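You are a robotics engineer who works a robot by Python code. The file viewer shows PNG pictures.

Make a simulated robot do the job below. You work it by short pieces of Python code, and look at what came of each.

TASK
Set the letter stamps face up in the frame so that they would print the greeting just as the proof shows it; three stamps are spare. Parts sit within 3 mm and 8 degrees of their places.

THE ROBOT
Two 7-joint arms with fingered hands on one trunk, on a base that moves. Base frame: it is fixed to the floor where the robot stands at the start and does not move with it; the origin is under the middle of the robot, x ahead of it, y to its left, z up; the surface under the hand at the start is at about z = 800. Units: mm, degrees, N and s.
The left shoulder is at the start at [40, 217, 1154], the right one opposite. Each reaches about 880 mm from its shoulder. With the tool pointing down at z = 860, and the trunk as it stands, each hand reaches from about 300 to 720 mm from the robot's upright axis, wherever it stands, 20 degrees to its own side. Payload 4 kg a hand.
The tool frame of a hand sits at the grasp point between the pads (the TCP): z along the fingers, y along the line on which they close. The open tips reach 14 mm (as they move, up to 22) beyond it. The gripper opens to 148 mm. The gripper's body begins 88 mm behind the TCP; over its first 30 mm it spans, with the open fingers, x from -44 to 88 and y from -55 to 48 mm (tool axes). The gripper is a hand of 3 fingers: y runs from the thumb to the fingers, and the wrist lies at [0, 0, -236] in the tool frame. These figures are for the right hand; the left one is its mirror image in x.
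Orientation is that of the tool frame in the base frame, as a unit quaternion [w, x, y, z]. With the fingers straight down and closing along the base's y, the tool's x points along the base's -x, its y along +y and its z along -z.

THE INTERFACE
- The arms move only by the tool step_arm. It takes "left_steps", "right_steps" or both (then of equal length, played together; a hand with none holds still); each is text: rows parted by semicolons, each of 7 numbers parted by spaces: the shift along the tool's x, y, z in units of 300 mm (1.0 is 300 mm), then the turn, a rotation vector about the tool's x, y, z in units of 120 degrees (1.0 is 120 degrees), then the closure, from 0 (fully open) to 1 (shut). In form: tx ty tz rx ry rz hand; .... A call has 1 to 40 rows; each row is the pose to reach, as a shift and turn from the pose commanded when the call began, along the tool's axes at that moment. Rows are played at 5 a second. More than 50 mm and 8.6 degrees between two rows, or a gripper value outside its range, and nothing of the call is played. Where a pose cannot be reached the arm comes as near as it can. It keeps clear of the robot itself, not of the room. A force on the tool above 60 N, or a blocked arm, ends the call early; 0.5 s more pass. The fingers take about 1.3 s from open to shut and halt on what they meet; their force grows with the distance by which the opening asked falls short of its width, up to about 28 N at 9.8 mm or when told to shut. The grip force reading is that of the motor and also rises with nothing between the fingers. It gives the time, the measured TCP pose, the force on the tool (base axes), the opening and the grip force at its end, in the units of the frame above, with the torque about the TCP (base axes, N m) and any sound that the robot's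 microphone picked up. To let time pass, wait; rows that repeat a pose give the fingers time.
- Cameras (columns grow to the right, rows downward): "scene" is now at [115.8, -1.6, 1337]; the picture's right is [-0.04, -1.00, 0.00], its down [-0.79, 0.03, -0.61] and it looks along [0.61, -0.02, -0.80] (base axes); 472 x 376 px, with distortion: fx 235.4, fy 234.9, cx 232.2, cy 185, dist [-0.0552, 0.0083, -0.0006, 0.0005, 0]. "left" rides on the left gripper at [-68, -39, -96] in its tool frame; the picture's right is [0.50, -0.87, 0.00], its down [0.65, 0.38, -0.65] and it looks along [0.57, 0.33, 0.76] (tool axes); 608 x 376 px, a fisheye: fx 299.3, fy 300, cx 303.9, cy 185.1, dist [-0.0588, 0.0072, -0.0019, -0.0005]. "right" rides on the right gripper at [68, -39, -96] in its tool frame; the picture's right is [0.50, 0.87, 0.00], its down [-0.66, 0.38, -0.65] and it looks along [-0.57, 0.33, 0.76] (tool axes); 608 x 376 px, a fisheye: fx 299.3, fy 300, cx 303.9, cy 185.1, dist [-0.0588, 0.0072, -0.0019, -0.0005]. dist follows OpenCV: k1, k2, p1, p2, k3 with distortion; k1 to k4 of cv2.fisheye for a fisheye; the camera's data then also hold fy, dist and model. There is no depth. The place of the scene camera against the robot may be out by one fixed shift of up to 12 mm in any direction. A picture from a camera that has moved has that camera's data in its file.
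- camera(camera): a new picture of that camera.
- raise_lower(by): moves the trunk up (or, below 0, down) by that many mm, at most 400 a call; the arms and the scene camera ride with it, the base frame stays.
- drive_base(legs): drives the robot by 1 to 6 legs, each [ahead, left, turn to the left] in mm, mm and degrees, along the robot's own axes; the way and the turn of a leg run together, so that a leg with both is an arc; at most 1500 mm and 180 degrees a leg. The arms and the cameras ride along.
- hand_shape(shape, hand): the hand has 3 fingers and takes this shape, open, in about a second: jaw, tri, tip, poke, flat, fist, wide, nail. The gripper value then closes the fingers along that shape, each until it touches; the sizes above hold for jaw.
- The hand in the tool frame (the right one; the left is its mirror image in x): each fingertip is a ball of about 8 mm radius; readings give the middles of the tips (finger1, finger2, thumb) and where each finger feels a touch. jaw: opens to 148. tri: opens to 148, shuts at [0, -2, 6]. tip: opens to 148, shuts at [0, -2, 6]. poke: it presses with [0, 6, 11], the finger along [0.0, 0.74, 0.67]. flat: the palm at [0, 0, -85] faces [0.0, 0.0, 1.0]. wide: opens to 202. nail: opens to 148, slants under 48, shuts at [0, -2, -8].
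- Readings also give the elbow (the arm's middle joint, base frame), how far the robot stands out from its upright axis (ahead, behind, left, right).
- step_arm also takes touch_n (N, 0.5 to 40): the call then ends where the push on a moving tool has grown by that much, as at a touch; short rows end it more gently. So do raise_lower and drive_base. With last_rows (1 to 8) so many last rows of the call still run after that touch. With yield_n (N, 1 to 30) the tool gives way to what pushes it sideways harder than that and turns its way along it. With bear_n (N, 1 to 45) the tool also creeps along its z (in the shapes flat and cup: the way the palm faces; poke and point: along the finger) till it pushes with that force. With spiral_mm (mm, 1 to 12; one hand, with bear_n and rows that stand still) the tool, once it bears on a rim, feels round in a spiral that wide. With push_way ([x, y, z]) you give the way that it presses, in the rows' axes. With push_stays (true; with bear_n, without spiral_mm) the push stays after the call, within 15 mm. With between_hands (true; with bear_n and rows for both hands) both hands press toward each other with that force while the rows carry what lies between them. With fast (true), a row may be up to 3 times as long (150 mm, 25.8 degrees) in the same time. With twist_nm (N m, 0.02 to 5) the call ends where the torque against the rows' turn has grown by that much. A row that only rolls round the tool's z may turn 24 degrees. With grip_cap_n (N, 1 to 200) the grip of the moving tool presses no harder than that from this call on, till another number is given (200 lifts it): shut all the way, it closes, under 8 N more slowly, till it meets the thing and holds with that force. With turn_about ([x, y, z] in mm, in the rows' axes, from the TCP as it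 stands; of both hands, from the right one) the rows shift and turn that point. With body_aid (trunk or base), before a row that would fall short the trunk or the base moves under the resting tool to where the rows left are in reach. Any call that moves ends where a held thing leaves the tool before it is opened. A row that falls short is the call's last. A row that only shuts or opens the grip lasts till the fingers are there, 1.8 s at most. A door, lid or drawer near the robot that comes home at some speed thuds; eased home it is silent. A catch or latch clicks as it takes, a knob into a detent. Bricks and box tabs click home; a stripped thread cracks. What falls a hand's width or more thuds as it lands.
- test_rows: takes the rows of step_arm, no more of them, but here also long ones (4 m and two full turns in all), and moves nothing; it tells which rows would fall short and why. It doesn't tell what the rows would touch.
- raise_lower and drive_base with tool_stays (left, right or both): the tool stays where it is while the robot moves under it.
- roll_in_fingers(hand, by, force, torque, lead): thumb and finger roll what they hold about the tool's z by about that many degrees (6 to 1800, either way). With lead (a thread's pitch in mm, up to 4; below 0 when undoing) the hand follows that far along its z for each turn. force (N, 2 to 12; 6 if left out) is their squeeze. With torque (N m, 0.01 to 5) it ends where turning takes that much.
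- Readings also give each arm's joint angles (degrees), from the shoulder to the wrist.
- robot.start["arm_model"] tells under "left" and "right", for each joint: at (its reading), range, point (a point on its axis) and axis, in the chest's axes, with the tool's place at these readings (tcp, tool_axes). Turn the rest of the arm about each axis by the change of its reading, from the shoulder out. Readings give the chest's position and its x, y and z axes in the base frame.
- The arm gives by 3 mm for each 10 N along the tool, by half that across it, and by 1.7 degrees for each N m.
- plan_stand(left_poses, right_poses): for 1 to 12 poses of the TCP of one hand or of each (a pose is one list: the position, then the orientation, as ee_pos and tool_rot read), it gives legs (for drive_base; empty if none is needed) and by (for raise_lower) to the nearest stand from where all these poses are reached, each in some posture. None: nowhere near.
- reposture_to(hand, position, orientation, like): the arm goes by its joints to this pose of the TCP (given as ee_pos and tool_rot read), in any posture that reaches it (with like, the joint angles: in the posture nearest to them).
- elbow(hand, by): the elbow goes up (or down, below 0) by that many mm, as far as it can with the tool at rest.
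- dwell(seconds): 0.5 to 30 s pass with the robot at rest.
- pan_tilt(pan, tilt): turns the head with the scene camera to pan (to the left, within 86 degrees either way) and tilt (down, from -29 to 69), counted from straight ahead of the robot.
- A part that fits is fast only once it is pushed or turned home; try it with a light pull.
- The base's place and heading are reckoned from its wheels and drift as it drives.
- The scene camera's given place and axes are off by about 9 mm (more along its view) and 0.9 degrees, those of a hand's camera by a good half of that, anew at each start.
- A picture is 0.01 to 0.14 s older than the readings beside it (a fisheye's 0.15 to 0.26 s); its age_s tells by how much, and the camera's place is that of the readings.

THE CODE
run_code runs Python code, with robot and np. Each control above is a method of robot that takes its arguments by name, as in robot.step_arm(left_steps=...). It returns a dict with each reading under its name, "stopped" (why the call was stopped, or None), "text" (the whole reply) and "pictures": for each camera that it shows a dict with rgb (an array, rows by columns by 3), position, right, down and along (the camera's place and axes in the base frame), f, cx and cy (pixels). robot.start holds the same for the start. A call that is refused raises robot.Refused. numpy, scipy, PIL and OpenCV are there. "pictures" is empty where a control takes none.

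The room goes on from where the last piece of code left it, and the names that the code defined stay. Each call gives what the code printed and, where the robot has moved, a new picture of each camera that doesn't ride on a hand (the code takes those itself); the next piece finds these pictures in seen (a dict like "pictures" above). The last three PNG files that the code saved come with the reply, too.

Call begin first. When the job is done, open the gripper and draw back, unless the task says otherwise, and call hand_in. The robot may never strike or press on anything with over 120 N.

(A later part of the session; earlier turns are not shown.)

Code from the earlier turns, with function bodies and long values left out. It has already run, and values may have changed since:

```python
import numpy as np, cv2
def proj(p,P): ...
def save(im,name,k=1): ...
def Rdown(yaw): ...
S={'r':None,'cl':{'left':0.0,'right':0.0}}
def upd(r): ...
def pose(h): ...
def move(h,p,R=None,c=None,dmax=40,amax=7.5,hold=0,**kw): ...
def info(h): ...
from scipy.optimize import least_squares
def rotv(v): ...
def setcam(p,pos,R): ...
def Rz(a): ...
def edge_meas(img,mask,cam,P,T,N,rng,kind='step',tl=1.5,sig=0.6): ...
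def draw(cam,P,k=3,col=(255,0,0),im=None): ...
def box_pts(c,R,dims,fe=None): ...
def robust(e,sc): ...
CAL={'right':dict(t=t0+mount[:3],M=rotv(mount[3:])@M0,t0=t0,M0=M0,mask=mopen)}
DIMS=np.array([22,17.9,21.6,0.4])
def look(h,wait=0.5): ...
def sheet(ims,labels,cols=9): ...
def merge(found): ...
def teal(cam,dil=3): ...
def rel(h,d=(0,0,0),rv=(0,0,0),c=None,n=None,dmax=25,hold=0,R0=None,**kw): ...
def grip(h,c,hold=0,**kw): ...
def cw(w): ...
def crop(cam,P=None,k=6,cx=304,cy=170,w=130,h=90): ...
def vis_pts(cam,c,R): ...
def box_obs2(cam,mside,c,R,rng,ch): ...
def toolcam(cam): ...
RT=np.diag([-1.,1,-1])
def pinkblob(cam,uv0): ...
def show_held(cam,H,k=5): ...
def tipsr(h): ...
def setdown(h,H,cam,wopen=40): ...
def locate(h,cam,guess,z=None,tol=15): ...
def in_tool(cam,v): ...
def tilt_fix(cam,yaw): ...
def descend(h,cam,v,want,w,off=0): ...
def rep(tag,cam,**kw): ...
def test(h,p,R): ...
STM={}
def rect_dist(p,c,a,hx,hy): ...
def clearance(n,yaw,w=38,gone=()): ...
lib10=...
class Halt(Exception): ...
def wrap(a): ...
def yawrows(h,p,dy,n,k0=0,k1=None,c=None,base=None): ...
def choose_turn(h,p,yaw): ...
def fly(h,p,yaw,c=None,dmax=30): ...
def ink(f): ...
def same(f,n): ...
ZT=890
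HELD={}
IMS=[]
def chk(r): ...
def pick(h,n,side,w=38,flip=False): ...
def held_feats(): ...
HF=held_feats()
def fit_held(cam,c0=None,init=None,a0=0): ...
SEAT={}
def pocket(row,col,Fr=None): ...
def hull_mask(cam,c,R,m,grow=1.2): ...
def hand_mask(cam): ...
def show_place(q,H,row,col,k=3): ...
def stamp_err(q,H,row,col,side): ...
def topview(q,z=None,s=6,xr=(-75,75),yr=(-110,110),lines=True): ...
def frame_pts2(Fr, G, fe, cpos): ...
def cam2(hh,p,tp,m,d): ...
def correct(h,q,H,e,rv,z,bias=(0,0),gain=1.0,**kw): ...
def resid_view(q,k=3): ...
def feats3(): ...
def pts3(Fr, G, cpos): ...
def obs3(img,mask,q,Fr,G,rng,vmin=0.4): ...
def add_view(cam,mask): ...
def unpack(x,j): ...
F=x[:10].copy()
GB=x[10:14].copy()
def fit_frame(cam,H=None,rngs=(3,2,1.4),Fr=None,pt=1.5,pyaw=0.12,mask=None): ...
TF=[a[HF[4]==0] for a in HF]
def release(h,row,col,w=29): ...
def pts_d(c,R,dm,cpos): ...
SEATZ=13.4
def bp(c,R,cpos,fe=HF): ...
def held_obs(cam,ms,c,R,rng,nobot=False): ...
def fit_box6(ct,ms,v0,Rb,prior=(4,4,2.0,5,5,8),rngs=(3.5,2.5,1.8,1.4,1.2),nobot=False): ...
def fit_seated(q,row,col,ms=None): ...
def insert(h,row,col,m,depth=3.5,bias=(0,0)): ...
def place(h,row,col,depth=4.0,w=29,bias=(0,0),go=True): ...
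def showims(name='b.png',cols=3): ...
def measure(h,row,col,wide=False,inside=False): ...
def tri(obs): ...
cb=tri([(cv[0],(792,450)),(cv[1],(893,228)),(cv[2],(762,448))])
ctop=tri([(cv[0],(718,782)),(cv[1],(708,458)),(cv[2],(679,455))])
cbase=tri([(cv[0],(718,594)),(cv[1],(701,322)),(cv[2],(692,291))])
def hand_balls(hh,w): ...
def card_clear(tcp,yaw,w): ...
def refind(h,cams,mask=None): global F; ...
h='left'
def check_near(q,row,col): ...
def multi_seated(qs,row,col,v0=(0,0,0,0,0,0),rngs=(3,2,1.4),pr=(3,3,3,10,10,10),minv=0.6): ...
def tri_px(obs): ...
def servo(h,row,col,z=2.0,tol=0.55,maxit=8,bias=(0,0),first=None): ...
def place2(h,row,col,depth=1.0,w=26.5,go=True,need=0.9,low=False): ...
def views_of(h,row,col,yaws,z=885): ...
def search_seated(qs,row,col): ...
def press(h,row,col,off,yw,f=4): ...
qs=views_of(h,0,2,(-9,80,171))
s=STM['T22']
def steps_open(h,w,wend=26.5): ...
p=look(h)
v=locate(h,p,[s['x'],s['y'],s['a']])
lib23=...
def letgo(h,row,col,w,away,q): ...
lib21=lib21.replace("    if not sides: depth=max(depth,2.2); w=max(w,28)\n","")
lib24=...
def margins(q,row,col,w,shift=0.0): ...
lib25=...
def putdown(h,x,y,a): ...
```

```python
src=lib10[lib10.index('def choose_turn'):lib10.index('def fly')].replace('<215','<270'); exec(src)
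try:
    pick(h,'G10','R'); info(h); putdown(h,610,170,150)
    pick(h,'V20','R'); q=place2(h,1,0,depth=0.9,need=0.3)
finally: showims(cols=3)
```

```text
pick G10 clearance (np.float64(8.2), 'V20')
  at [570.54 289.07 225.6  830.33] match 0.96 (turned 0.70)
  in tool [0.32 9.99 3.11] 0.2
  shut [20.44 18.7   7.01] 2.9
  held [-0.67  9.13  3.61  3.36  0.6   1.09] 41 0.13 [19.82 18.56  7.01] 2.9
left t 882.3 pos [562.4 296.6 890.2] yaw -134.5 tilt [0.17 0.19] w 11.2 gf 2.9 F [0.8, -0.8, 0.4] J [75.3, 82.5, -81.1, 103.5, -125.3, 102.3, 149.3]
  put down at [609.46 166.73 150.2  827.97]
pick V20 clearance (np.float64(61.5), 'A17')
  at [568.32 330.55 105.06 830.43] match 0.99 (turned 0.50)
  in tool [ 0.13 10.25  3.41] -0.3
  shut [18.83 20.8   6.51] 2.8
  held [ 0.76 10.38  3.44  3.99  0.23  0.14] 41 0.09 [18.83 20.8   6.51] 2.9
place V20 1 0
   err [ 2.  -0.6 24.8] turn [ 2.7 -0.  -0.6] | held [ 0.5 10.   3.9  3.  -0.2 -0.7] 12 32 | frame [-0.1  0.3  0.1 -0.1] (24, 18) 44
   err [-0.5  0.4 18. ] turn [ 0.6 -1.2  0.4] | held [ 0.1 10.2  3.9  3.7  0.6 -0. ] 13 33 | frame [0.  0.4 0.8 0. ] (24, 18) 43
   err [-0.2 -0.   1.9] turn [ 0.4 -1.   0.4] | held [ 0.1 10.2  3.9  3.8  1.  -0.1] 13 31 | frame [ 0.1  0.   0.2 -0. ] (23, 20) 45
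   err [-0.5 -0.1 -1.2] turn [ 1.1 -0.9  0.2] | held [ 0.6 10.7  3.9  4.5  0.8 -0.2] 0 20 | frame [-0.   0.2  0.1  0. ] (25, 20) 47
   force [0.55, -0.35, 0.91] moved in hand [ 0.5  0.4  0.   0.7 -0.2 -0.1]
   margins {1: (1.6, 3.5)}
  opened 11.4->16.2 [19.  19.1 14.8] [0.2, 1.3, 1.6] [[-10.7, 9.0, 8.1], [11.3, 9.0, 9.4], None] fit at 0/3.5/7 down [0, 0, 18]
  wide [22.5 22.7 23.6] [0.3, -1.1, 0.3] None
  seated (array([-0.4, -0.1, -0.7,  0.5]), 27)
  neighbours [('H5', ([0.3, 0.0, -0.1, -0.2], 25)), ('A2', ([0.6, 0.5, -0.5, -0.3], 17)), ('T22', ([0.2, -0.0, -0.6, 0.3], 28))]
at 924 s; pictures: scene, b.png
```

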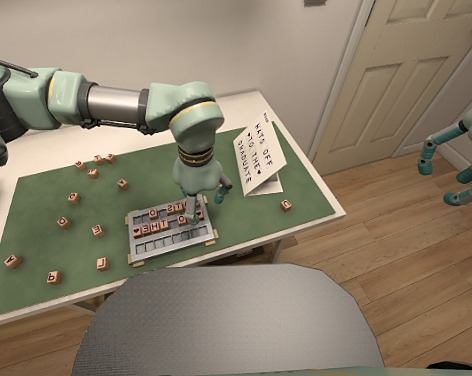

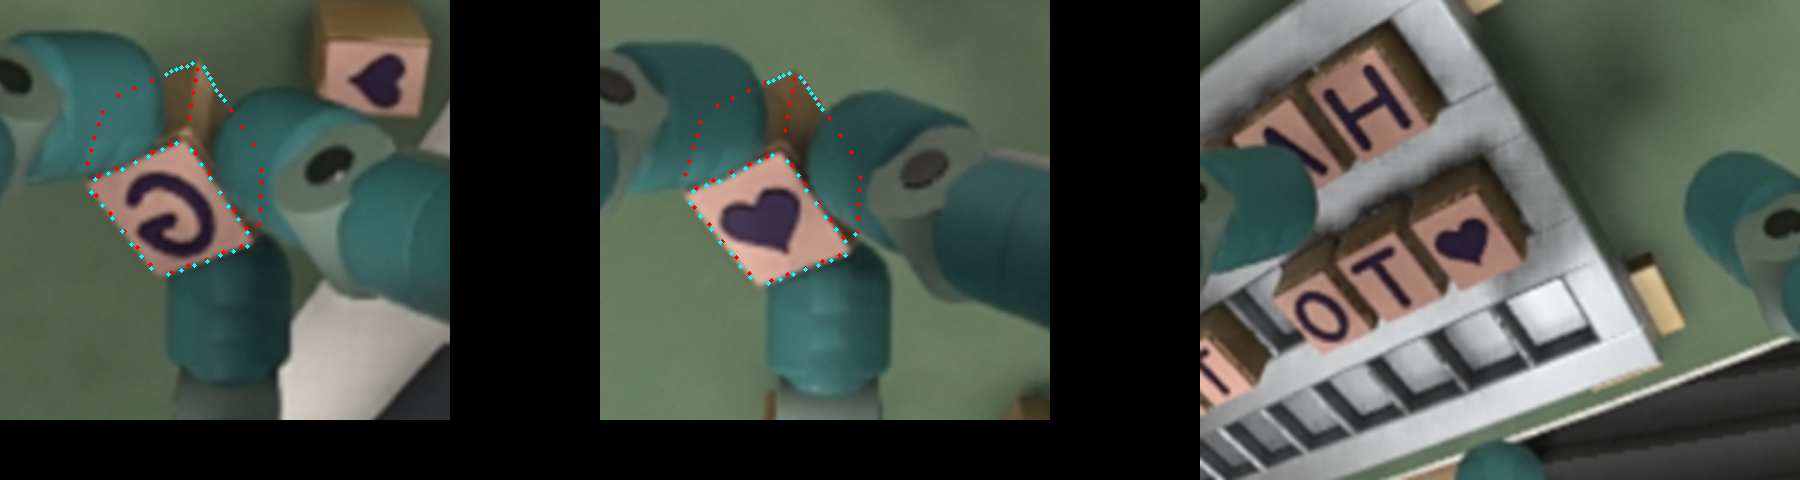

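```python
lib26=r'''
TF2=[a[1::2] for a in TF]
def seat_obs(q,Fr,mask,rng):
    if not SEAT: return np.zeros((0,3)),np.zeros((0,3)),np.zeros((0,2)),np.zeros((0,2))
    Rf=Rz(Fr[3]); P=np.vstack([bp(pocket(r_,c_,Fr)+[0,0,SEATZ-0.1],Rf,q['position'],TF2) for (r_,c_) in SEAT]); k=len(SEAT)
    T=np.tile(TF2[1]@Rf.T,(k,1)); N=np.tile(TF2[2]@Rf.T,(k,1)); v=q['position']-P; v/=np.linalg.norm(v,axis=1,keepdims=True); near=(v*N).sum(1)>0
    f=q['rgb'].astype(np.float32); B=f[...,2]; X=f[...,0]-f[...,1]
    uB,nB,gB,oB=edge_meas(B,mask,q,P,T,N,rng,tl=1.5); uX,nX,gX,oX=edge_meas(X,mask,q,P,T,N,rng,tl=1.5,sig=0.7)
    oB&=near&(gB>8); oX&=~near&(gX>7); ok=(oB|oX)&(v[:,2]>0.62)
    return P[ok],T[ok],np.where(oB[:,None],uB,uX)[ok],np.where(oB[:,None],nB,nX)[ok]
def fit_frame(cam,H=None,rngs=(3,2,1.4),Fr=None,pt=1.5,pyaw=0.12,mask=None,stamps=True):
    Fr=F if Fr is None else Fr
    img=cam['rgb'].astype(np.float32)[...,2]; hm=hand_mask(cam) if mask is None else mask; d=np.zeros(6); C=CAL[cam['hand']]
    if H is not None:
        m=np.zeros((376,608),np.uint8); u=proj(toolcam(cam),box_pts(H['c'],H['R'],DIMS+[3,3,1,0],HF)); cv2.fillConvexPoly(m,cv2.convexHull(np.round(u).astype(np.int32)),1); hm=hm|(m>0)
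    def mk(d):
        R=rotv(d[3:])@cam['tR']; q=setcam(cam,cam['tp']+d[:3]+R@C['t'],R@C['M']); q['tp']=cam['tp']+d[:3]; q['tR']=R; return q
    for rng in rngs:
        q=mk(d); m=np.zeros((376,608),np.uint8)
        for (r_,c_) in SEAT: hull_mask(q,pocket(r_,c_,Fr)+[0,0,SEATZ],Rz(Fr[3]),m,grow=0.6)
        ok,uv,n,ty,P,T=obs3(img,hm|(m>0),q,Fr,GB,rng); nf=len(P); wt=np.full(nf,0.5)
        if stamps and rng<=4:
            P2,T2,u2,n2=seat_obs(q,Fr,hm,rng); P=np.vstack([P,P2]); T=np.vstack([T,T2]); uv=np.vstack([uv,u2]); n=np.vstack([n,n2]); wt=np.r_[wt,np.full(len(P2),0.25)]
        sc=np.r_[np.full(nf,0.2*max(rng,1.5)),np.full(len(P)-nf,0.2*max(rng,2.5))]
        def e(d): return ((proj(mk(d),P)-uv)*n).sum(1)
        s=least_squares(lambda d:np.r_[wt*robust(e(d),sc),d/[pt,pt,0.7,.06,.06,pyaw]],d); d=s.x
    q=mk(d); ee=e(d); along=np.abs(T@Rz(Fr[3])[:,1])>0.5; good=np.abs(ee)<np.where(wt>0.3,0.5,0.9)
    q['fit']=dict(d=d,n=(int((good&along).sum()),int((good&~along).sum())),tot=len(P),nf=nf,rms=float(np.median(np.abs(ee))),uv=uv,mask=hm|(m>0))
    return q
'''
open('lib26.py','w').write(lib26); exec(lib26)
for q0 in qs+[q]:
    c0=dict(q0)
    for st in (False,True):
        qq=fit_frame(c0,None,rngs=(2.5,1.8,1.4),stamps=st,mask=teal(c0,9)|CAL['left']['mask']); print(st,qq['fit']['d'],qq['fit']['n'],qq['fit']['nf'],qq['fit']['tot'])
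try:
    pick(h,'G10','L'); q=place2(h,2,0,depth=0.9,need=0.3)
finally: showims(cols=3)
```

```text
False [ 0.03 -0.04 -0.06  0.03  0.02  0.  ] (61, 60) 131 131
True [ 0.06 -0.06 -0.08  0.03  0.03 -0.  ] (120, 102) 131 242
False [ 0.08 -0.    0.09  0.02 -0.    0.01] (47, 32) 90 90
True [-0.06 -0.07 -0.06  0.03 -0.    0.  ] (102, 81) 91 207
False [-0.01  0.07  0.01 -0.01 -0.    0.04] (34, 24) 74 74
True [ 0.06  0.05 -0.07 -0.01  0.    0.05] (76, 65) 74 172
False [ 0.06 -0.04  0.02 -0.    0.01  0.02] (50, 26) 99 99
True [-0.12  0.19 -0.19 -0.    0.01  0.  ] (83, 63) 99 174
pick G10 clearance (np.float64(29.1), 'D6')
  at [608.11 167.7  150.62 829.72] match 0.98 (turned 0.70)
  in tool [0.44 9.63 3.13] 0.0
  shut [19.48 19.61  4.84] 2.7
  held [ 0.82 10.39  2.94  4.64 -0.05  0.15] 40 0.12 [19.48 19.61  4.84] 3.2
place G10 2 0
   err [-1.6  0.4 24.5] turn [-4.9  1.5 -0.5] | held [ 0.8 10.6  3.   5.3  0.7 -0.2] 11 38 | frame [-0.1  0.1 -0.2  0.1] (83, 75) 183
   err [-0.2 -0.1 16.7] turn [-0.7  0.1  0.2] | held [ 0.8 10.6  3.   5.6  0.7 -0.2] 12 40 | frame [-1.3  0.6  0.4  0. ] (71, 74) 170
   err [-1.1  0.5  2.5] turn [-0.2 -0.6  0.1] | held [ 0.7 10.6  2.9  5.4  0.3 -0.3] 11 39 | frame [ 0.4  1.5  0.3 -0. ] (56, 58) 133
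   err [0.1 0.3 1.4] turn [-0.  -0.3  0.1] | held [ 0.8 10.6  3.   5.3  0.6 -0.2] 11 39 | frame [-1.1  0.6  0.1 -0. ] (56, 47) 128
   err [ 0.  -0.1 -0.3] turn [-0.5 -0.3  0.2] | held [ 0.8 10.6  3.   5.7  0.6 -0.2] 0 28 | frame [-0.4  0.3 -0.6  0. ] (58, 44) 122
   force [0.34, 0.11, -0.18] moved in hand [ 0.   0.   0.   0.5 -0.   0.1]
   margins {1: (1.1, 3.2)}
  opened 10.7->15.5 [17.3 18.3 14.4] [0.3, -0.9, 2.9] [[-10.6, 8.3, 10.2], [10.4, 7.2, 9.9], None] fit at 0/3.5/7 down [9, 0, 0]
  wide [23.6 22.7 22.7] [-0.4, 0.1, 0.3] None
  seated (array([ 0.5, -0.5, -1.6,  0.4]), 28)
  neighbours [('T22', ([0.2, -0.3, 0.1, 0.1], 26)), ('V20', ([0.6, -0.6, -1.1, 0.6], 28))]
at 958 s; pictures: scene, b.png
```

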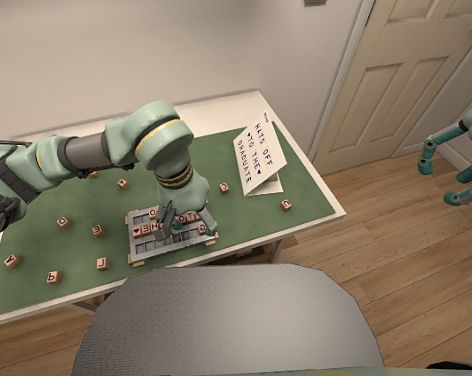

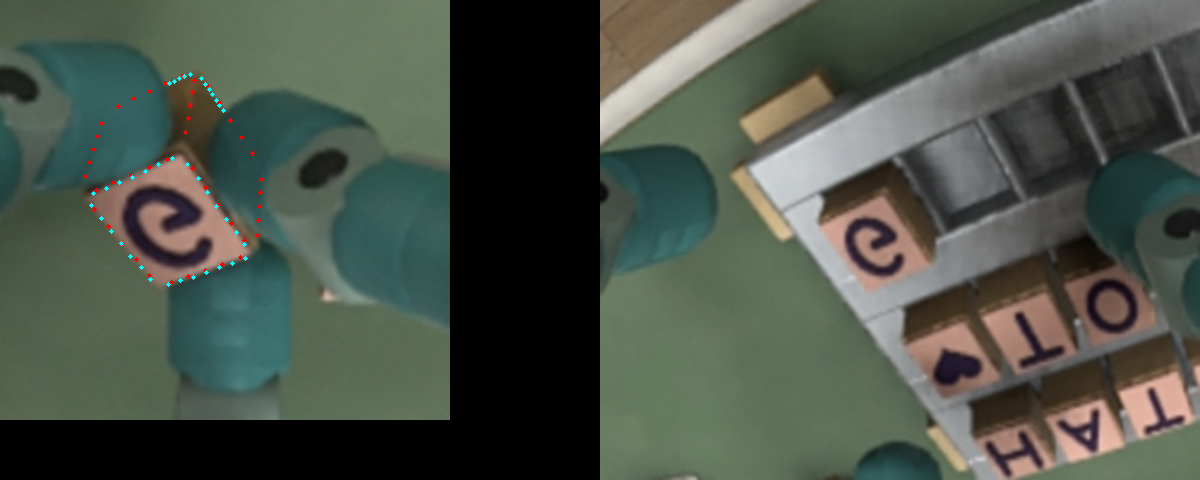

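```python
lib23=lib23.replace("not(-1.7<s[0][2]<0.6)","not(-2.2<s[0][2]<0.6)"); exec(lib23)
try:
    pick(h,'R21','L',w=36); q=place2(h,2,1,depth=0.9,need=0.3)
    pick(h,'A17','L'); q=place2(h,2,2,depth=0.9,need=0.3)
finally: showims(cols=2)
```

```text
pick R21 clearance (np.float64(4.1), 'T12')
  at [727.7  140.84 205.35 830.98] match 0.95 (turned 0.23)
  in tool [0.07 9.5  3.14] 0.3
  shut [19.99 18.84  6.1 ] 3.3
  held [-0.44  9.61  2.68  2.87 -0.43 -1.45] 41 0.09 [19.99 18.84  6.1 ] 2.9
place R21 2 1
   err [ 1.1  0.  24.4] turn [-2.3  0.2 -2. ] | held [ 0.1 10.   3.   2.3 -0.  -1.8] 14 36 | frame [-1.1  0.6  0.   0.1] (68, 78) 172
   err [-0.7  0.1 17.1] turn [-0.6 -0.6  0.4] | held [ 0.1 10.   3.   2.6 -0.8 -1.1] 14 34 | frame [0.2 0.7 0.2 0.1] (63, 77) 160
   err [-0.6  0.1  1.4] turn [ 0.6 -0.4  0.7] | held [-0.4  9.9  3.   2.1 -0.6 -0.7] 10 31 | frame [-0.5  1.3 -0.1  0.1] (59, 57) 136
   err [-0.4 -0.5 -1. ] turn [1.  0.2 0.7] | held [-0.5  9.8  3.   1.7  0.  -0.7] 1 19 | frame [-1.   0.3 -0.6  0.1] (53, 60) 128
   force [-0.03, 0.1, 0.37] moved in hand [-0.1 -0.1  0.  -0.3  0.6  0. ]
   margins {1: (1.7, 3.0)}
  opened 9.6->14.4 [18.8 20.2  9.9] [-1.0, 0.7, 1.4] [[-10.0, 8.1, 8.8], [11.6, 10.2, 9.4], None] fit at 0/3.5/7 down [0, 0, 22]
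  wide [24.4 24.  22.9] [-0.1, 0.0, -0.1] None
  seated (array([-0.1, -0.1, -0.2,  0.6]), 28)
  neighbours [('O9', ([-0.1, -0.3, 0.1, 0.3], 27)), ('T22', ([0.7, -0.6, -0.4, 0.3], 27)), ('V20', ([1.3, -1.4, -1.8, 0.1], 28)), ('G10', ([0.6, -0.8, -1.4, 0.4], 28))]
pick A17 clearance (np.float64(63.1), 'P7')
  at [485.7  318.62 121.7  829.58] match 0.94 (turned 0.26)
  in tool [ 0.05 10.03  3.26] -0.2
  shut [18.83 18.84  7.03] 3.0
  held [ 0.49 10.06  2.85  4.02  0.14 -1.05] 41 0.11 [19.41 19.38  7.03] 2.6
place A17 2 2
   err [ 0.3  0.4 25.3] turn [-2.3  0.1 -0.6] | held [ 0.5  9.9  2.9  1.9 -0.3 -0.4] 13 37 | frame [0.6 0.7 0.1 0.2] (56, 74) 152
   err [-0.  -0.3 16.9] turn [1.5 1.2 0.5] | held [0.5 9.8 2.9 0.7 1.1 0.2] 12 35 | frame [-0.4  0.4 -0.3  0.1] (45, 65) 140
   err [-0.6  0.8  1.9] turn [-1.2  0.6  0.4] | held [ 0.5 10.2  2.9  2.4  1.  -0. ] 13 34 | frame [0.2 1.6 0.2 0. ] (50, 58) 122
   err [-0.7  1.2  2. ] turn [-2.6  0.2  0.7] | held [ 0.5 10.2  2.8  3.7  0.4  0.3] 13 30 | frame [0.3 1.5 0.2 0. ] (51, 60) 124
   err [-0.5 -0.   1.7] turn [ 0.2 -0.1 -0.4] | held [ 0.4 10.1  2.8  2.5  0.7 -0.3] 14 32 | frame [-0.7  0.8 -0.8  0.1] (47, 50) 116
   err [ 0.7  0.4 -0.8] turn [ 0.3 -0.6 -1.1] | held [ 0.7  9.8  2.9  2.3  0.2 -0.9] 1 22 | frame [0.  0.4 0.4 0.1] (46, 52) 112
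   force [0.08, -0.36, 0.05] moved in hand [ 0.3 -0.3  0.1 -0.3 -0.5 -0.6]
   margins {1: (0.1, 2.7)}
   err [ 0.5 -0.6 -0.9] turn [ 0.3 -0.2  0.2] | held [ 0.5 10.1  2.9  2.3  0.6  0.4] 1 22 | frame [ 0.1  0.6 -0.3  0.1] (45, 45) 115
   margins {1: (0.4, 2.6)}
  opened 10.9->15.8 [18.5 19.4 15. ] [0.4, -0.5, -0.2] [[-10.8, 7.9, 6.7], [10.7, 8.2, 6.4], None] fit at 0/3.5/7 down [30, 33, 19]
  wide [21.5 22.6 24.3] [-1.3, -0.2, 0.1] [[-10.9, 13.1, 5.0], [10.5, 12.6, 4.9], None]
  seated (array([ 0.2, -0.8, -1.1,  0.3]), 28)
  neighbours [('O9', ([0.3, -0.6, -0.5, -0.1], 27)), ('T22', ([1.1, -1.0, -1.0, 0.6], 26)), ('R21', ([-0.1, -0.7, -0.3, 0.5], 28))]
at 1035 s; pictures: scene, b.png
```

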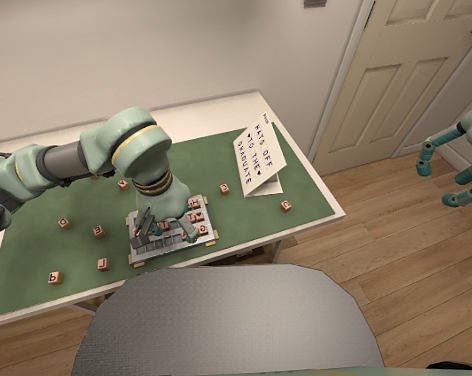

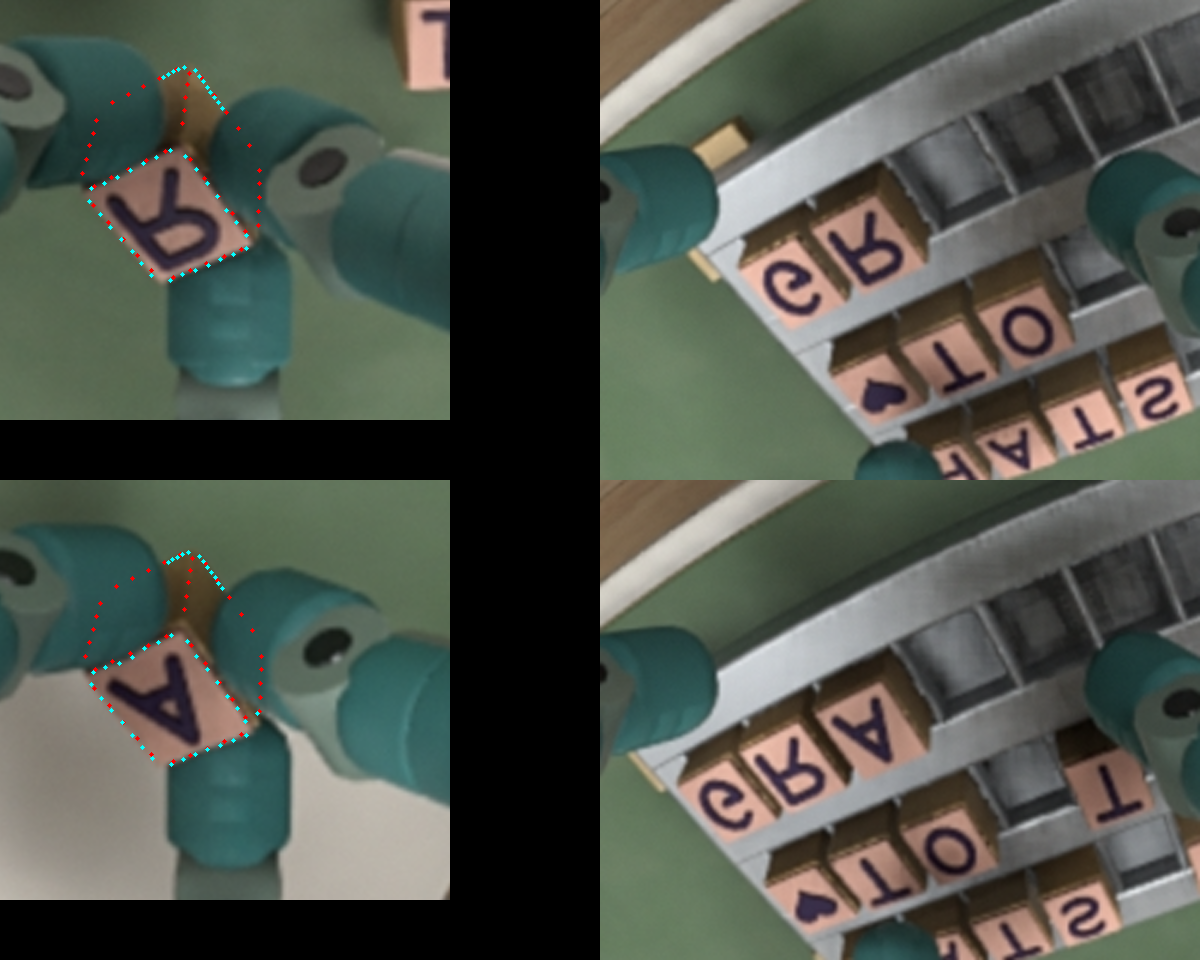

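```python
lib27=r'''
def drop_of(h,H):
    cam=look(h,0); ct=toolcam(cam); ms=teal(cam,3); best=(0,None)
    for dz in (0,1.8,3.6,5.4,7.2):
        v0=H['v']+[0,0,dz,0,0,0]; x=fit_box6(ct,ms,v0,RT,prior=(0.4,0.4,1.0,2,2,3),rngs=(2.2,1.6,1.3),nobot=True)
        if x is not None:
            sc=x['good']-3*np.abs(x['v'][:2]-H['v'][:2]).max()
            if sc>best[0]: best=(sc,x['v'][2]-H['v'][2])
    return best
def letgo(h,row,col,w,away,q):
    G=HELD[h]; H=G['H']; w0=np.mean([S['r'][h+'_gripper_width'],upd(robot.dwell(seconds=0.5))[h+'_gripper_width']]); wa=w0+5.0
    for k in range(4):
        r=rel(h,Rz(F[3])@[0.4*away*(k==0),0,0],c=cw(wa),R0=q['tR'],n=1,hold=2); t=r.get(h+'_touch') or []; tz=[x[2] for x in t[:2] if x is not None]
        sc,dz=drop_of(h,H)
        print('  opened %.1f->%.1f'%(w0,wa),np.round(tipsr(h),1),r[h+'_contact_force'],t,'drop',None if dz is None else round(dz,1),'score %.0f'%sc)
        if (len(tz)==2 and np.mean(tz)>7.6) or (dz is not None and dz>5.3 and sc>10) or (not tz and sc<10): break
        wa+=4.0
    else: save(look(h)['rgb'],'a.png',3); raise Halt('does not drop')
    HELD.pop(h); SEAT[(row,col)]=G['n']; STM[G['n']]['placed']=(row,col)
    rel(h,[0,0,4.5],dmax=2.3); r=grip(h,cw(max(31,wa+6))); print('  wide',np.round(tipsr(h),1),r[h+'_contact_force'],r.get(h+'_touch'))
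    if r.get(h+'_touch'): r=grip(h,S['cl'][h]-3.5/148); print('  wider',np.round(tipsr(h),1),r.get(h+'_touch'))
    r=rel(h,[0,0,9],dmax=3); rel(h,[0,0,13],c=cw(76),dmax=14)
    cam=look(h); q=fit_frame(cam,None,rngs=(4,2.5,1.8,1.4)); s=fit_seated(q,row,col); print('  seated',s); check_near(q,row,col)
    IMS.append(cv2.resize(q['rgb'][30:230,180:430],None,fx=2.4,fy=2.4,interpolation=cv2.INTER_CUBIC))
    if s is None or np.abs(s[0][:2]).max()>1.4 or not(-2.2<s[0][2]<0.6) or abs(s[0][3])>4 or s[1]<16: save(show_place(q,None,row,col),'a.png'); raise Halt('seat doubtful')
    rel(h,[0,0,ZT-pose(h)[0][2]],c=cw(56)); return q
'''
open('lib27.py','w').write(lib27); exec(lib27)
try:
    pick(h,'D6','L'); q=place2(h,2,3,depth=1.5,need=0.3)
finally: showims(cols=2)
```

```text
pick D6 clearance (np.float64(51.0), 'E3')
  at [538.97 198.75  26.75 829.83] match 0.98 (turned 0.43)
  in tool [0.01 9.96 3.03] 0.1
  shut [19.54 18.57  6.81] 3.3
  held [ 0.37  8.27  3.16  0.17 -0.23  0.39] 42 0.10 [18.56 18.08  7.93] 3.4
place D6 2 3
   err [-0.1  0.8 23. ] turn [-0.6  0.2 -0.1] | held [ 0.4  8.3  3.1  0.6  0.3 -0.3] 13 37 | frame [-0.8  1.1 -0.7  0.1] (45, 58) 125
   err [-0.2 -0.  18. ] turn [ 0.3 -0.5  0.1] | held [ 0.3  8.3  3.   0.1 -0.2  0.1] 13 37 | frame [ 0.2  0.5 -0.2  0. ] (39, 54) 119
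   err [0.3 0.6 1.8] turn [ 0.   0.  -0.2] | held [ 0.3  8.3  3.   0.5 -0.1 -0.3] 14 36 | frame [-0.3  0.4 -0.8  0. ] (35, 45) 94
   err [ 0.2 -0.3  1.5] turn [ 0.3 -0.1 -0.1] | held [ 0.3  8.2  3.   0.3 -0.3 -0.1] 13 34 | frame [ 0.7  0.8 -0.1  0. ] (34, 49) 94
   err [ 0.3 -0.2 -0.8] turn [ 0.4  0.  -0.3] | held [ 0.4  8.3  3.1  0.2 -0.  -0.3] 1 23 | frame [ 0.2  0.7 -1.1 -0. ] (34, 40) 91
   force [0.27, 0.04, 0.32] moved in hand [ 0.1  0.   0.1 -0.1  0.2 -0.2]
   margins {}
  opened 11.3->16.3 [19.6 18.3 16. ] [-0.9, -0.5, 1.8] [[-10.8, 9.4, 9.6], [11.3, 8.5, 9.7], None] drop 8.1 score 23
  wide [23.  22.8 24. ] [-0.7, -0.4, 0.7] None
  seated (array([ 0.4, -0.2, -1.2,  1. ]), 28)
  neighbours [('T4', ([0.7, -0.2, -0.6, -1.5], 27)), ('O9', ([0.9, -1.1, -1.3, -0.3], 28)), ('A17', ([0.4, -1.0, -1.3, 0.3], 28))]
at 1065 s; pictures: scene, b.png
```

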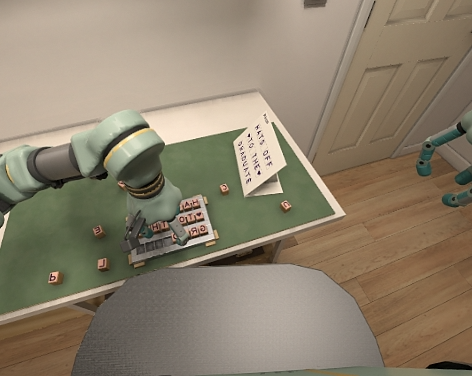

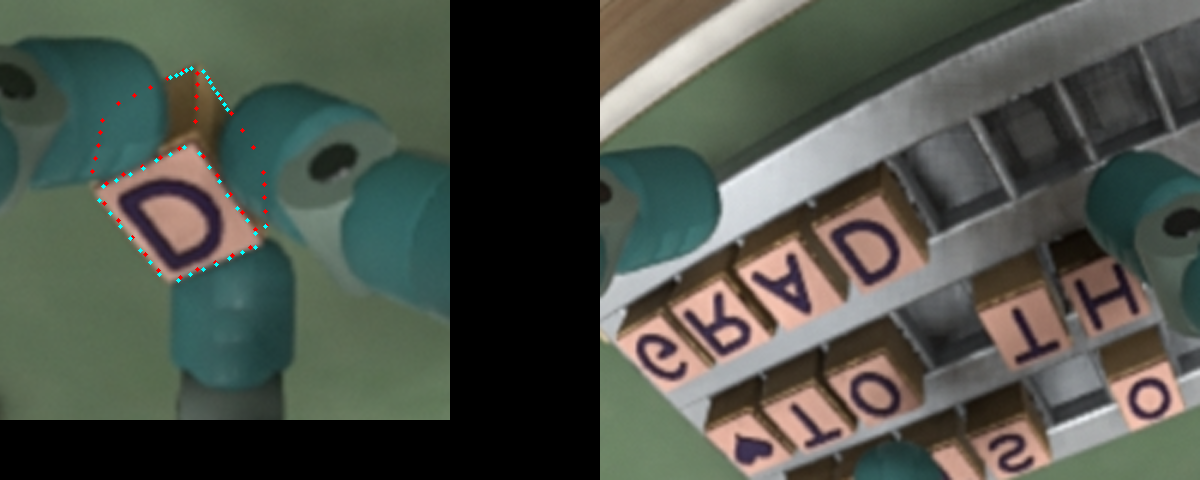

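```python
fly('left',[520,280,980],120)
h='right'; info(h)
fly(h,[270,-350,1000],274.5,c=cw(50)); info(h)
RU=rotv(Rz(4.5)@[0,-7,0])@Rdown(274.5)
t=test(h,[295,-328,868],RU); print(t['text'][:150])
move(h,[295,-328,868],RU,dmax=20); info(h)
cam=look(h); s=STM['U']; v=locate(h,cam,[s['x'],s['y'],s['a']]); print(v,cam['tp'])
im=draw(cam,np.vstack([vis_pts(cam,np.r_[v[:2],v[3]],Rz(v[2])),ctop[0],cb[0],cbase[0]])); save(im,'a.png')
```

```text
right t 1069.0 pos [ 150.3 -477.3 1049.1] yaw -15.4 tilt [0. 0.] w 49.8 gf 0.2 F [0.8, 0.8, 0.4] J [106.2, 76.8, -84.0, 127.1, -122.3, 132.5, 84.6]
right t 1071.7 pos [ 268.5 -350.3 1000.8] yaw -85.5 tilt [ 0.08 -0.08] w 49.8 gf 0.0 F [0.2, 0.2, -0.3] J [78.7, 44.9, -60.9, 126.5, -142.2, 145.4, 173.2]
every row is in reach
right fingertips at the last pose, as now bent (base frame): [[311.0, -297.0, 864.0], [315.0, -354.0, 864.0], [263.0, -330.0, 85
right t 1073.6 pos [ 295.3 -329.6  869.1] yaw -85.0 tilt [6.76 0.95] w 49.8 gf 0.0 F [-0.6, 0.4, -0.4] J [53.4, 41.2, -56.6, 127.7, -163.1, 134.9, 173.5]
[ 331.24 -326.18  183.75  829.9 ] [ 295.03 -329.25  868.21]
at 1074 s; pictures: scene, a.png
```

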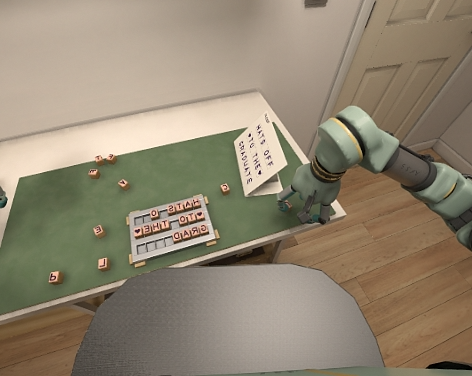

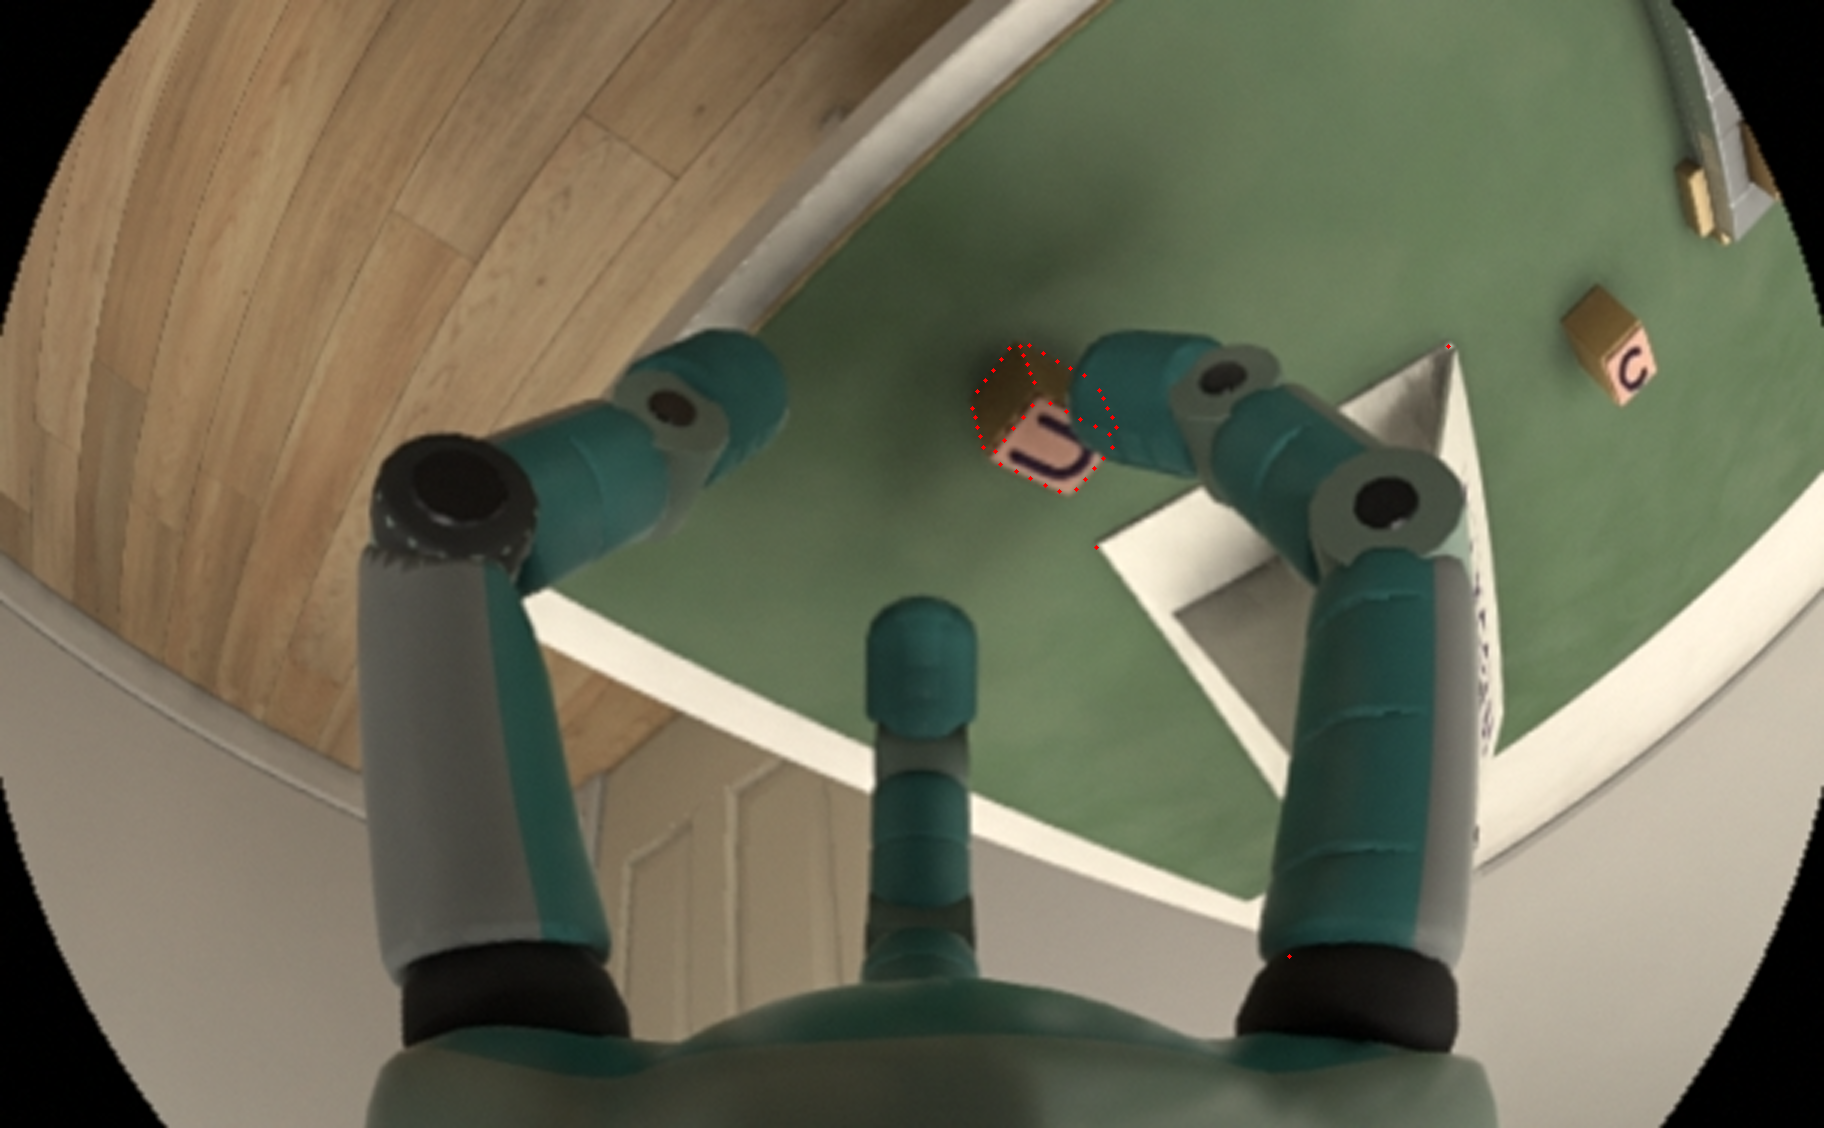

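```python
import inspect
h='right'
cam=look(h); save(cam['rgb'],'a.png',2)
print(pose(h)); print({k:(round(v['x'],1),round(v['y'],1),round(v['a'],1),v.get('placed')) for k,v in STM.items()})
r=S['r']; print(r['text'][:3000])
s=robot.camera(camera='scene')['pictures']['scene']; save(s['rgb'],'b.png',2)
```

```text
(array([ 295.3, -329.6,  868.9]), array([[-0.09,  0.99,  0.12],
       [ 1.  ,  0.08,  0.01],
       [ 0.  ,  0.12, -0.99]]))
{'E0': (np.float64(608.0), np.float64(-111.3), np.float64(22.6), (1, 6)), 'O1': (np.float64(669.7), np.float64(-110.8), np.float64(92.8), (0, 5)), 'A2': (np.float64(514.9), np.float64(-169.6), np.float64(87.2), (0, 1)), 'E3': (np.float64(476.5), np.float64(123.0), np.float64(8.9), None), 'T4': (np.float64(611.7), np.float64(258.1), np.float64(335.0), (1, 4)), 'H5': (np.float64(628.9), np.float64(-51.7), np.float64(65.2), (0, 0)), 'D6': (np.float64(539.0), np.float64(198.7), np.float64(26.7), (2, 3)), 'P7': (np.float64(404.1), np.float64(229.1), np.float64(163.5), None), 'C8': (np.float64(452.0), np.float64(-208.1), np.float64(356.5), None), 'O9': (np.float64(652.1), np.float64(71.0), np.float64(358.1), (1, 2)), 'G10': (np.float64(608.1), np.float64(167.7), np.float64(150.6), (2, 0)), 'S11': (np.float64(675.0), np.float64(-156.1), np.float64(328.7), (0, 3)), 'T12': (np.float64(725.4), np.float64(87.2), np.float64(362.4), None), 'A13': (np.float64(595.1), np.float64(38.0), np.float64(208.4), None), 'T14': (np.float64(562.3), np.float64(-178.6), np.float64(86.6), (0, 2)), 'L15': (np.float64(387.9), np.float64(126.1), np.float64(347.9), None), 'F16': (np.float64(713.3), np.float64(53.4), np.float64(322.4), None), 'A17': (np.float64(485.7), np.float64(318.6), np.float64(121.7), (2, 2)), 'H18': (np.float64(422.8), np.float64(293.5), np.float64(18.1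), (1, 5)), 'F19': (np.float64(675.9), np.float64(108.9), np.float64(61.2), None), 'V20': (np.float64(568.3), np.float64(330.5), np.float64(105.1), (1, 0)), 'R21': (np.float64(727.7), np.float64(140.8), np.float64(205.3), (2, 1)), 'T22': (np.float64(558.3), np.float64(145.4), np.float64(-4.2), (1, 1)), 'V23': (np.float64(701.0), np.float64(260.9), np.float64(348.9), (1, 7)), 'U': (np.float64(330.9), np.float64(-326.1), np.float64(184.6), None)}
t: 1074.6
left_ee_pos: [519.2, 282.6, 979.9]
left_tool_rot: [0.0, 0.866, -0.5, -0.001]
left_contact_force: [0.2, 0.5, 0.1]
left_mean force: [0.52, -0.4, 0.21]
left_ft_torque: [-0.01, -0.01, -0.06]
left_gripper_width: 56.8
left_grip_force: 0.1
left_shape: jaw
left_fingertips: [[-30.6, 18.4, 6.4], [30.7, 17.7, 6.2], [0.5, -36.1, 5.7]]
left_joint angles: [78.7, 85.8, -69.1, 114.8, -129.4, 123.0, 41.3]
left_elbow: [330.5, 484.3, 1172.5]
right_ee_pos: [295.3, -329.6, 868.9]
right_tool_rot: [0.038, 0.675, 0.735, 0.045]
right_contact_force: [0.6, -0.1, -0.2]
right_mean force: [-0.23, -0.03, -0.13]
right_ft_torque: [0.01, 0.01, 0.03]
right_gripper_width: 49.8
right_grip_force: 0.0
right_shape: jaw
right_fingertips: [[29.1, 17.6, 6.1], [-28.5, 16.2, 6.2], [-0.6, -33.8, 5.9]]
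right_joint angles: [53.5, 41.1, -56.7, 127.6, -163.2, 135.0, 173.5]
right_elbow: [76.3, -517.3, 1011.6]
trunk travel left (down, up): [-343.0, 162.0]
robot x, y, heading: [2.3, 0.7, -24.9]
stands out: [468.0, 276.0, 647.0, 513.0]
chest position: [3.9, -1.7, 1172.1]
chest axes: [[0.9086, -0.4176, -0.0033], [0.4176, 0.9086, -0.0011], [0.0035, -0.0004, 1.0]]
head pan, tilt: [-2.0, 52.4]
at 1075 s; pictures: scene, a.png, b.png
```

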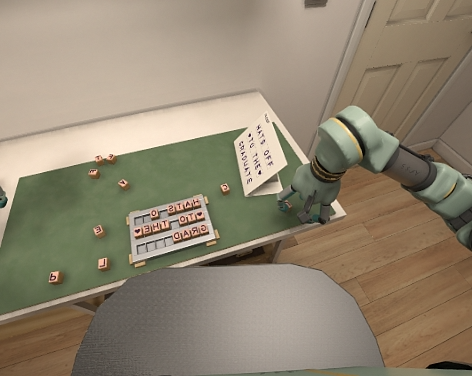

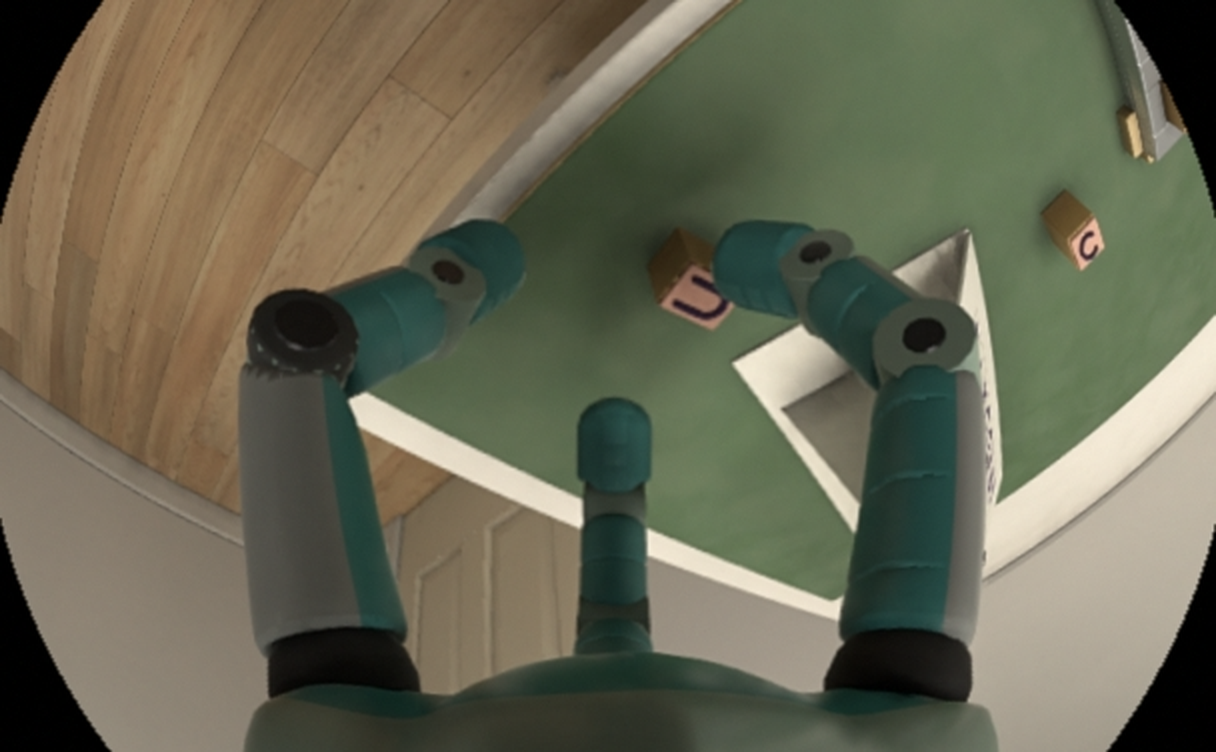

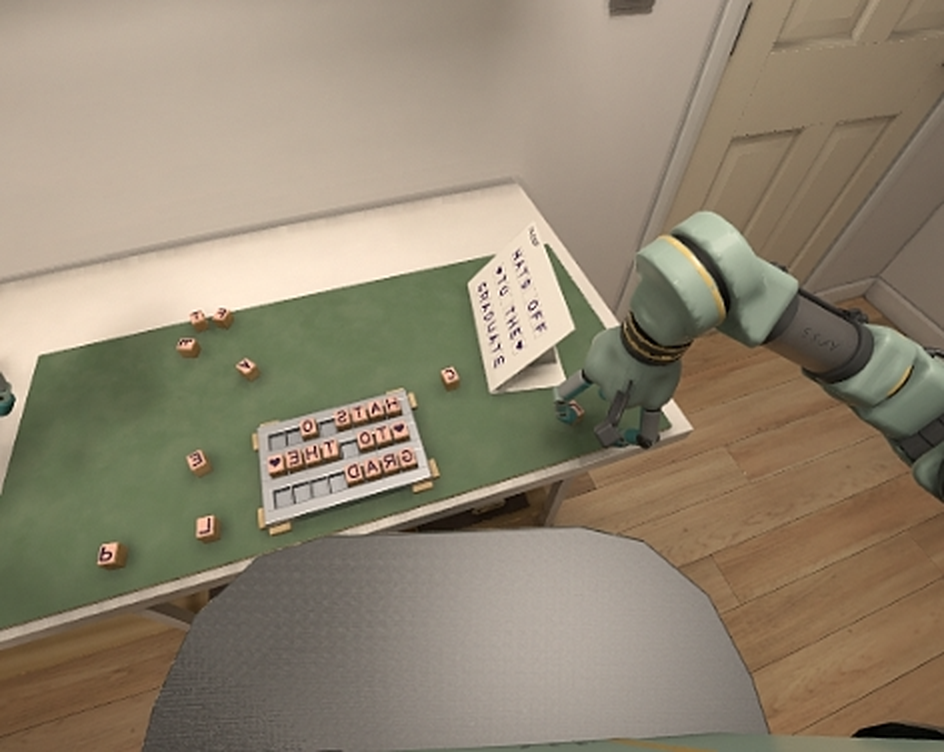

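```python
import subprocess
print(subprocess.run("grep -h -A9 -E '^def (rel|grip|cw|look|hand_balls|card_clear|check_near|topview)\\b' /workdir/runs/start0/*.py | head -120",shell=True,capture_output=True,text=True).stdout)
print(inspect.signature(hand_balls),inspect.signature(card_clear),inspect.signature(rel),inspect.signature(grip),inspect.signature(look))
v=locate(h,cam,[331,-326,184]); print(v)
RU=rotv(Rz(4.5)@np.array([0,-7,0]))@Rdown(274.5)
tU=np.r_[v[:2],830.2]-RU@np.array([0,11,1.5]); print(tU)
print(test(h,tU,RU)['text'][:1200])
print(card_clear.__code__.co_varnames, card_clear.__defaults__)
```

```text
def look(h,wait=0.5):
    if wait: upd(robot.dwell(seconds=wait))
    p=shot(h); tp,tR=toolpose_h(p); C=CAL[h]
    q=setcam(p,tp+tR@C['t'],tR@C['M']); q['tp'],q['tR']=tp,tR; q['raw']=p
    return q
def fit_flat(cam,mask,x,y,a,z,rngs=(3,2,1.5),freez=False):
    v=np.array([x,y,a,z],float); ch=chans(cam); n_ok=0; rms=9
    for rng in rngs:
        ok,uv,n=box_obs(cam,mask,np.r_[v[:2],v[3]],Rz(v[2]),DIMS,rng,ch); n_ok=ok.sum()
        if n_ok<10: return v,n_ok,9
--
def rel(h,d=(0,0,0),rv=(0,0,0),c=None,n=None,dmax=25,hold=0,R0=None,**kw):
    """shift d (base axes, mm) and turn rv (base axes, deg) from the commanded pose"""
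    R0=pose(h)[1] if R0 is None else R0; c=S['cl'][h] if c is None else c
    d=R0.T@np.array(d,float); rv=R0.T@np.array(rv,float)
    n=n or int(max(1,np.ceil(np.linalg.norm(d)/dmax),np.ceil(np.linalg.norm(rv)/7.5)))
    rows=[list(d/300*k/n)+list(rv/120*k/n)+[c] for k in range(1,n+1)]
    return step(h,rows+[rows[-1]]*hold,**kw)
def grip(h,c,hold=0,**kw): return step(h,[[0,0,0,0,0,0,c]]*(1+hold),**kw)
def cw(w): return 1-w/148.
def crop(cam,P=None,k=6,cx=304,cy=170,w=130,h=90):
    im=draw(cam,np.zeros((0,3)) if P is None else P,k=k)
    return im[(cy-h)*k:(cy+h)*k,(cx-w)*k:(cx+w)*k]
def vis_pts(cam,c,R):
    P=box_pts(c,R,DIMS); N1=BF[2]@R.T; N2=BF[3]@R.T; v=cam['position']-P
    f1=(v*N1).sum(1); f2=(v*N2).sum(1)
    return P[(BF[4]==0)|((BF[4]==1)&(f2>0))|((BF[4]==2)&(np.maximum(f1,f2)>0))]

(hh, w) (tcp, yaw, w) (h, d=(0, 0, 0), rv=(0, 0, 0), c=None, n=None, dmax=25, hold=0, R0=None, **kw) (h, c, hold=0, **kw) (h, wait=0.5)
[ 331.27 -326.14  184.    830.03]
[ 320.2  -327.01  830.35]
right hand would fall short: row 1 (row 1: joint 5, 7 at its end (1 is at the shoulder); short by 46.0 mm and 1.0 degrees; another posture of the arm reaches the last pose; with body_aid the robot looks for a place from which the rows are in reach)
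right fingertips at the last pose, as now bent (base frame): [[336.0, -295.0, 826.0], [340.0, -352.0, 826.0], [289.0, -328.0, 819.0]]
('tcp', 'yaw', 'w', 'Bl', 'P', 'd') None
at 1075 s; pictures: scene
```

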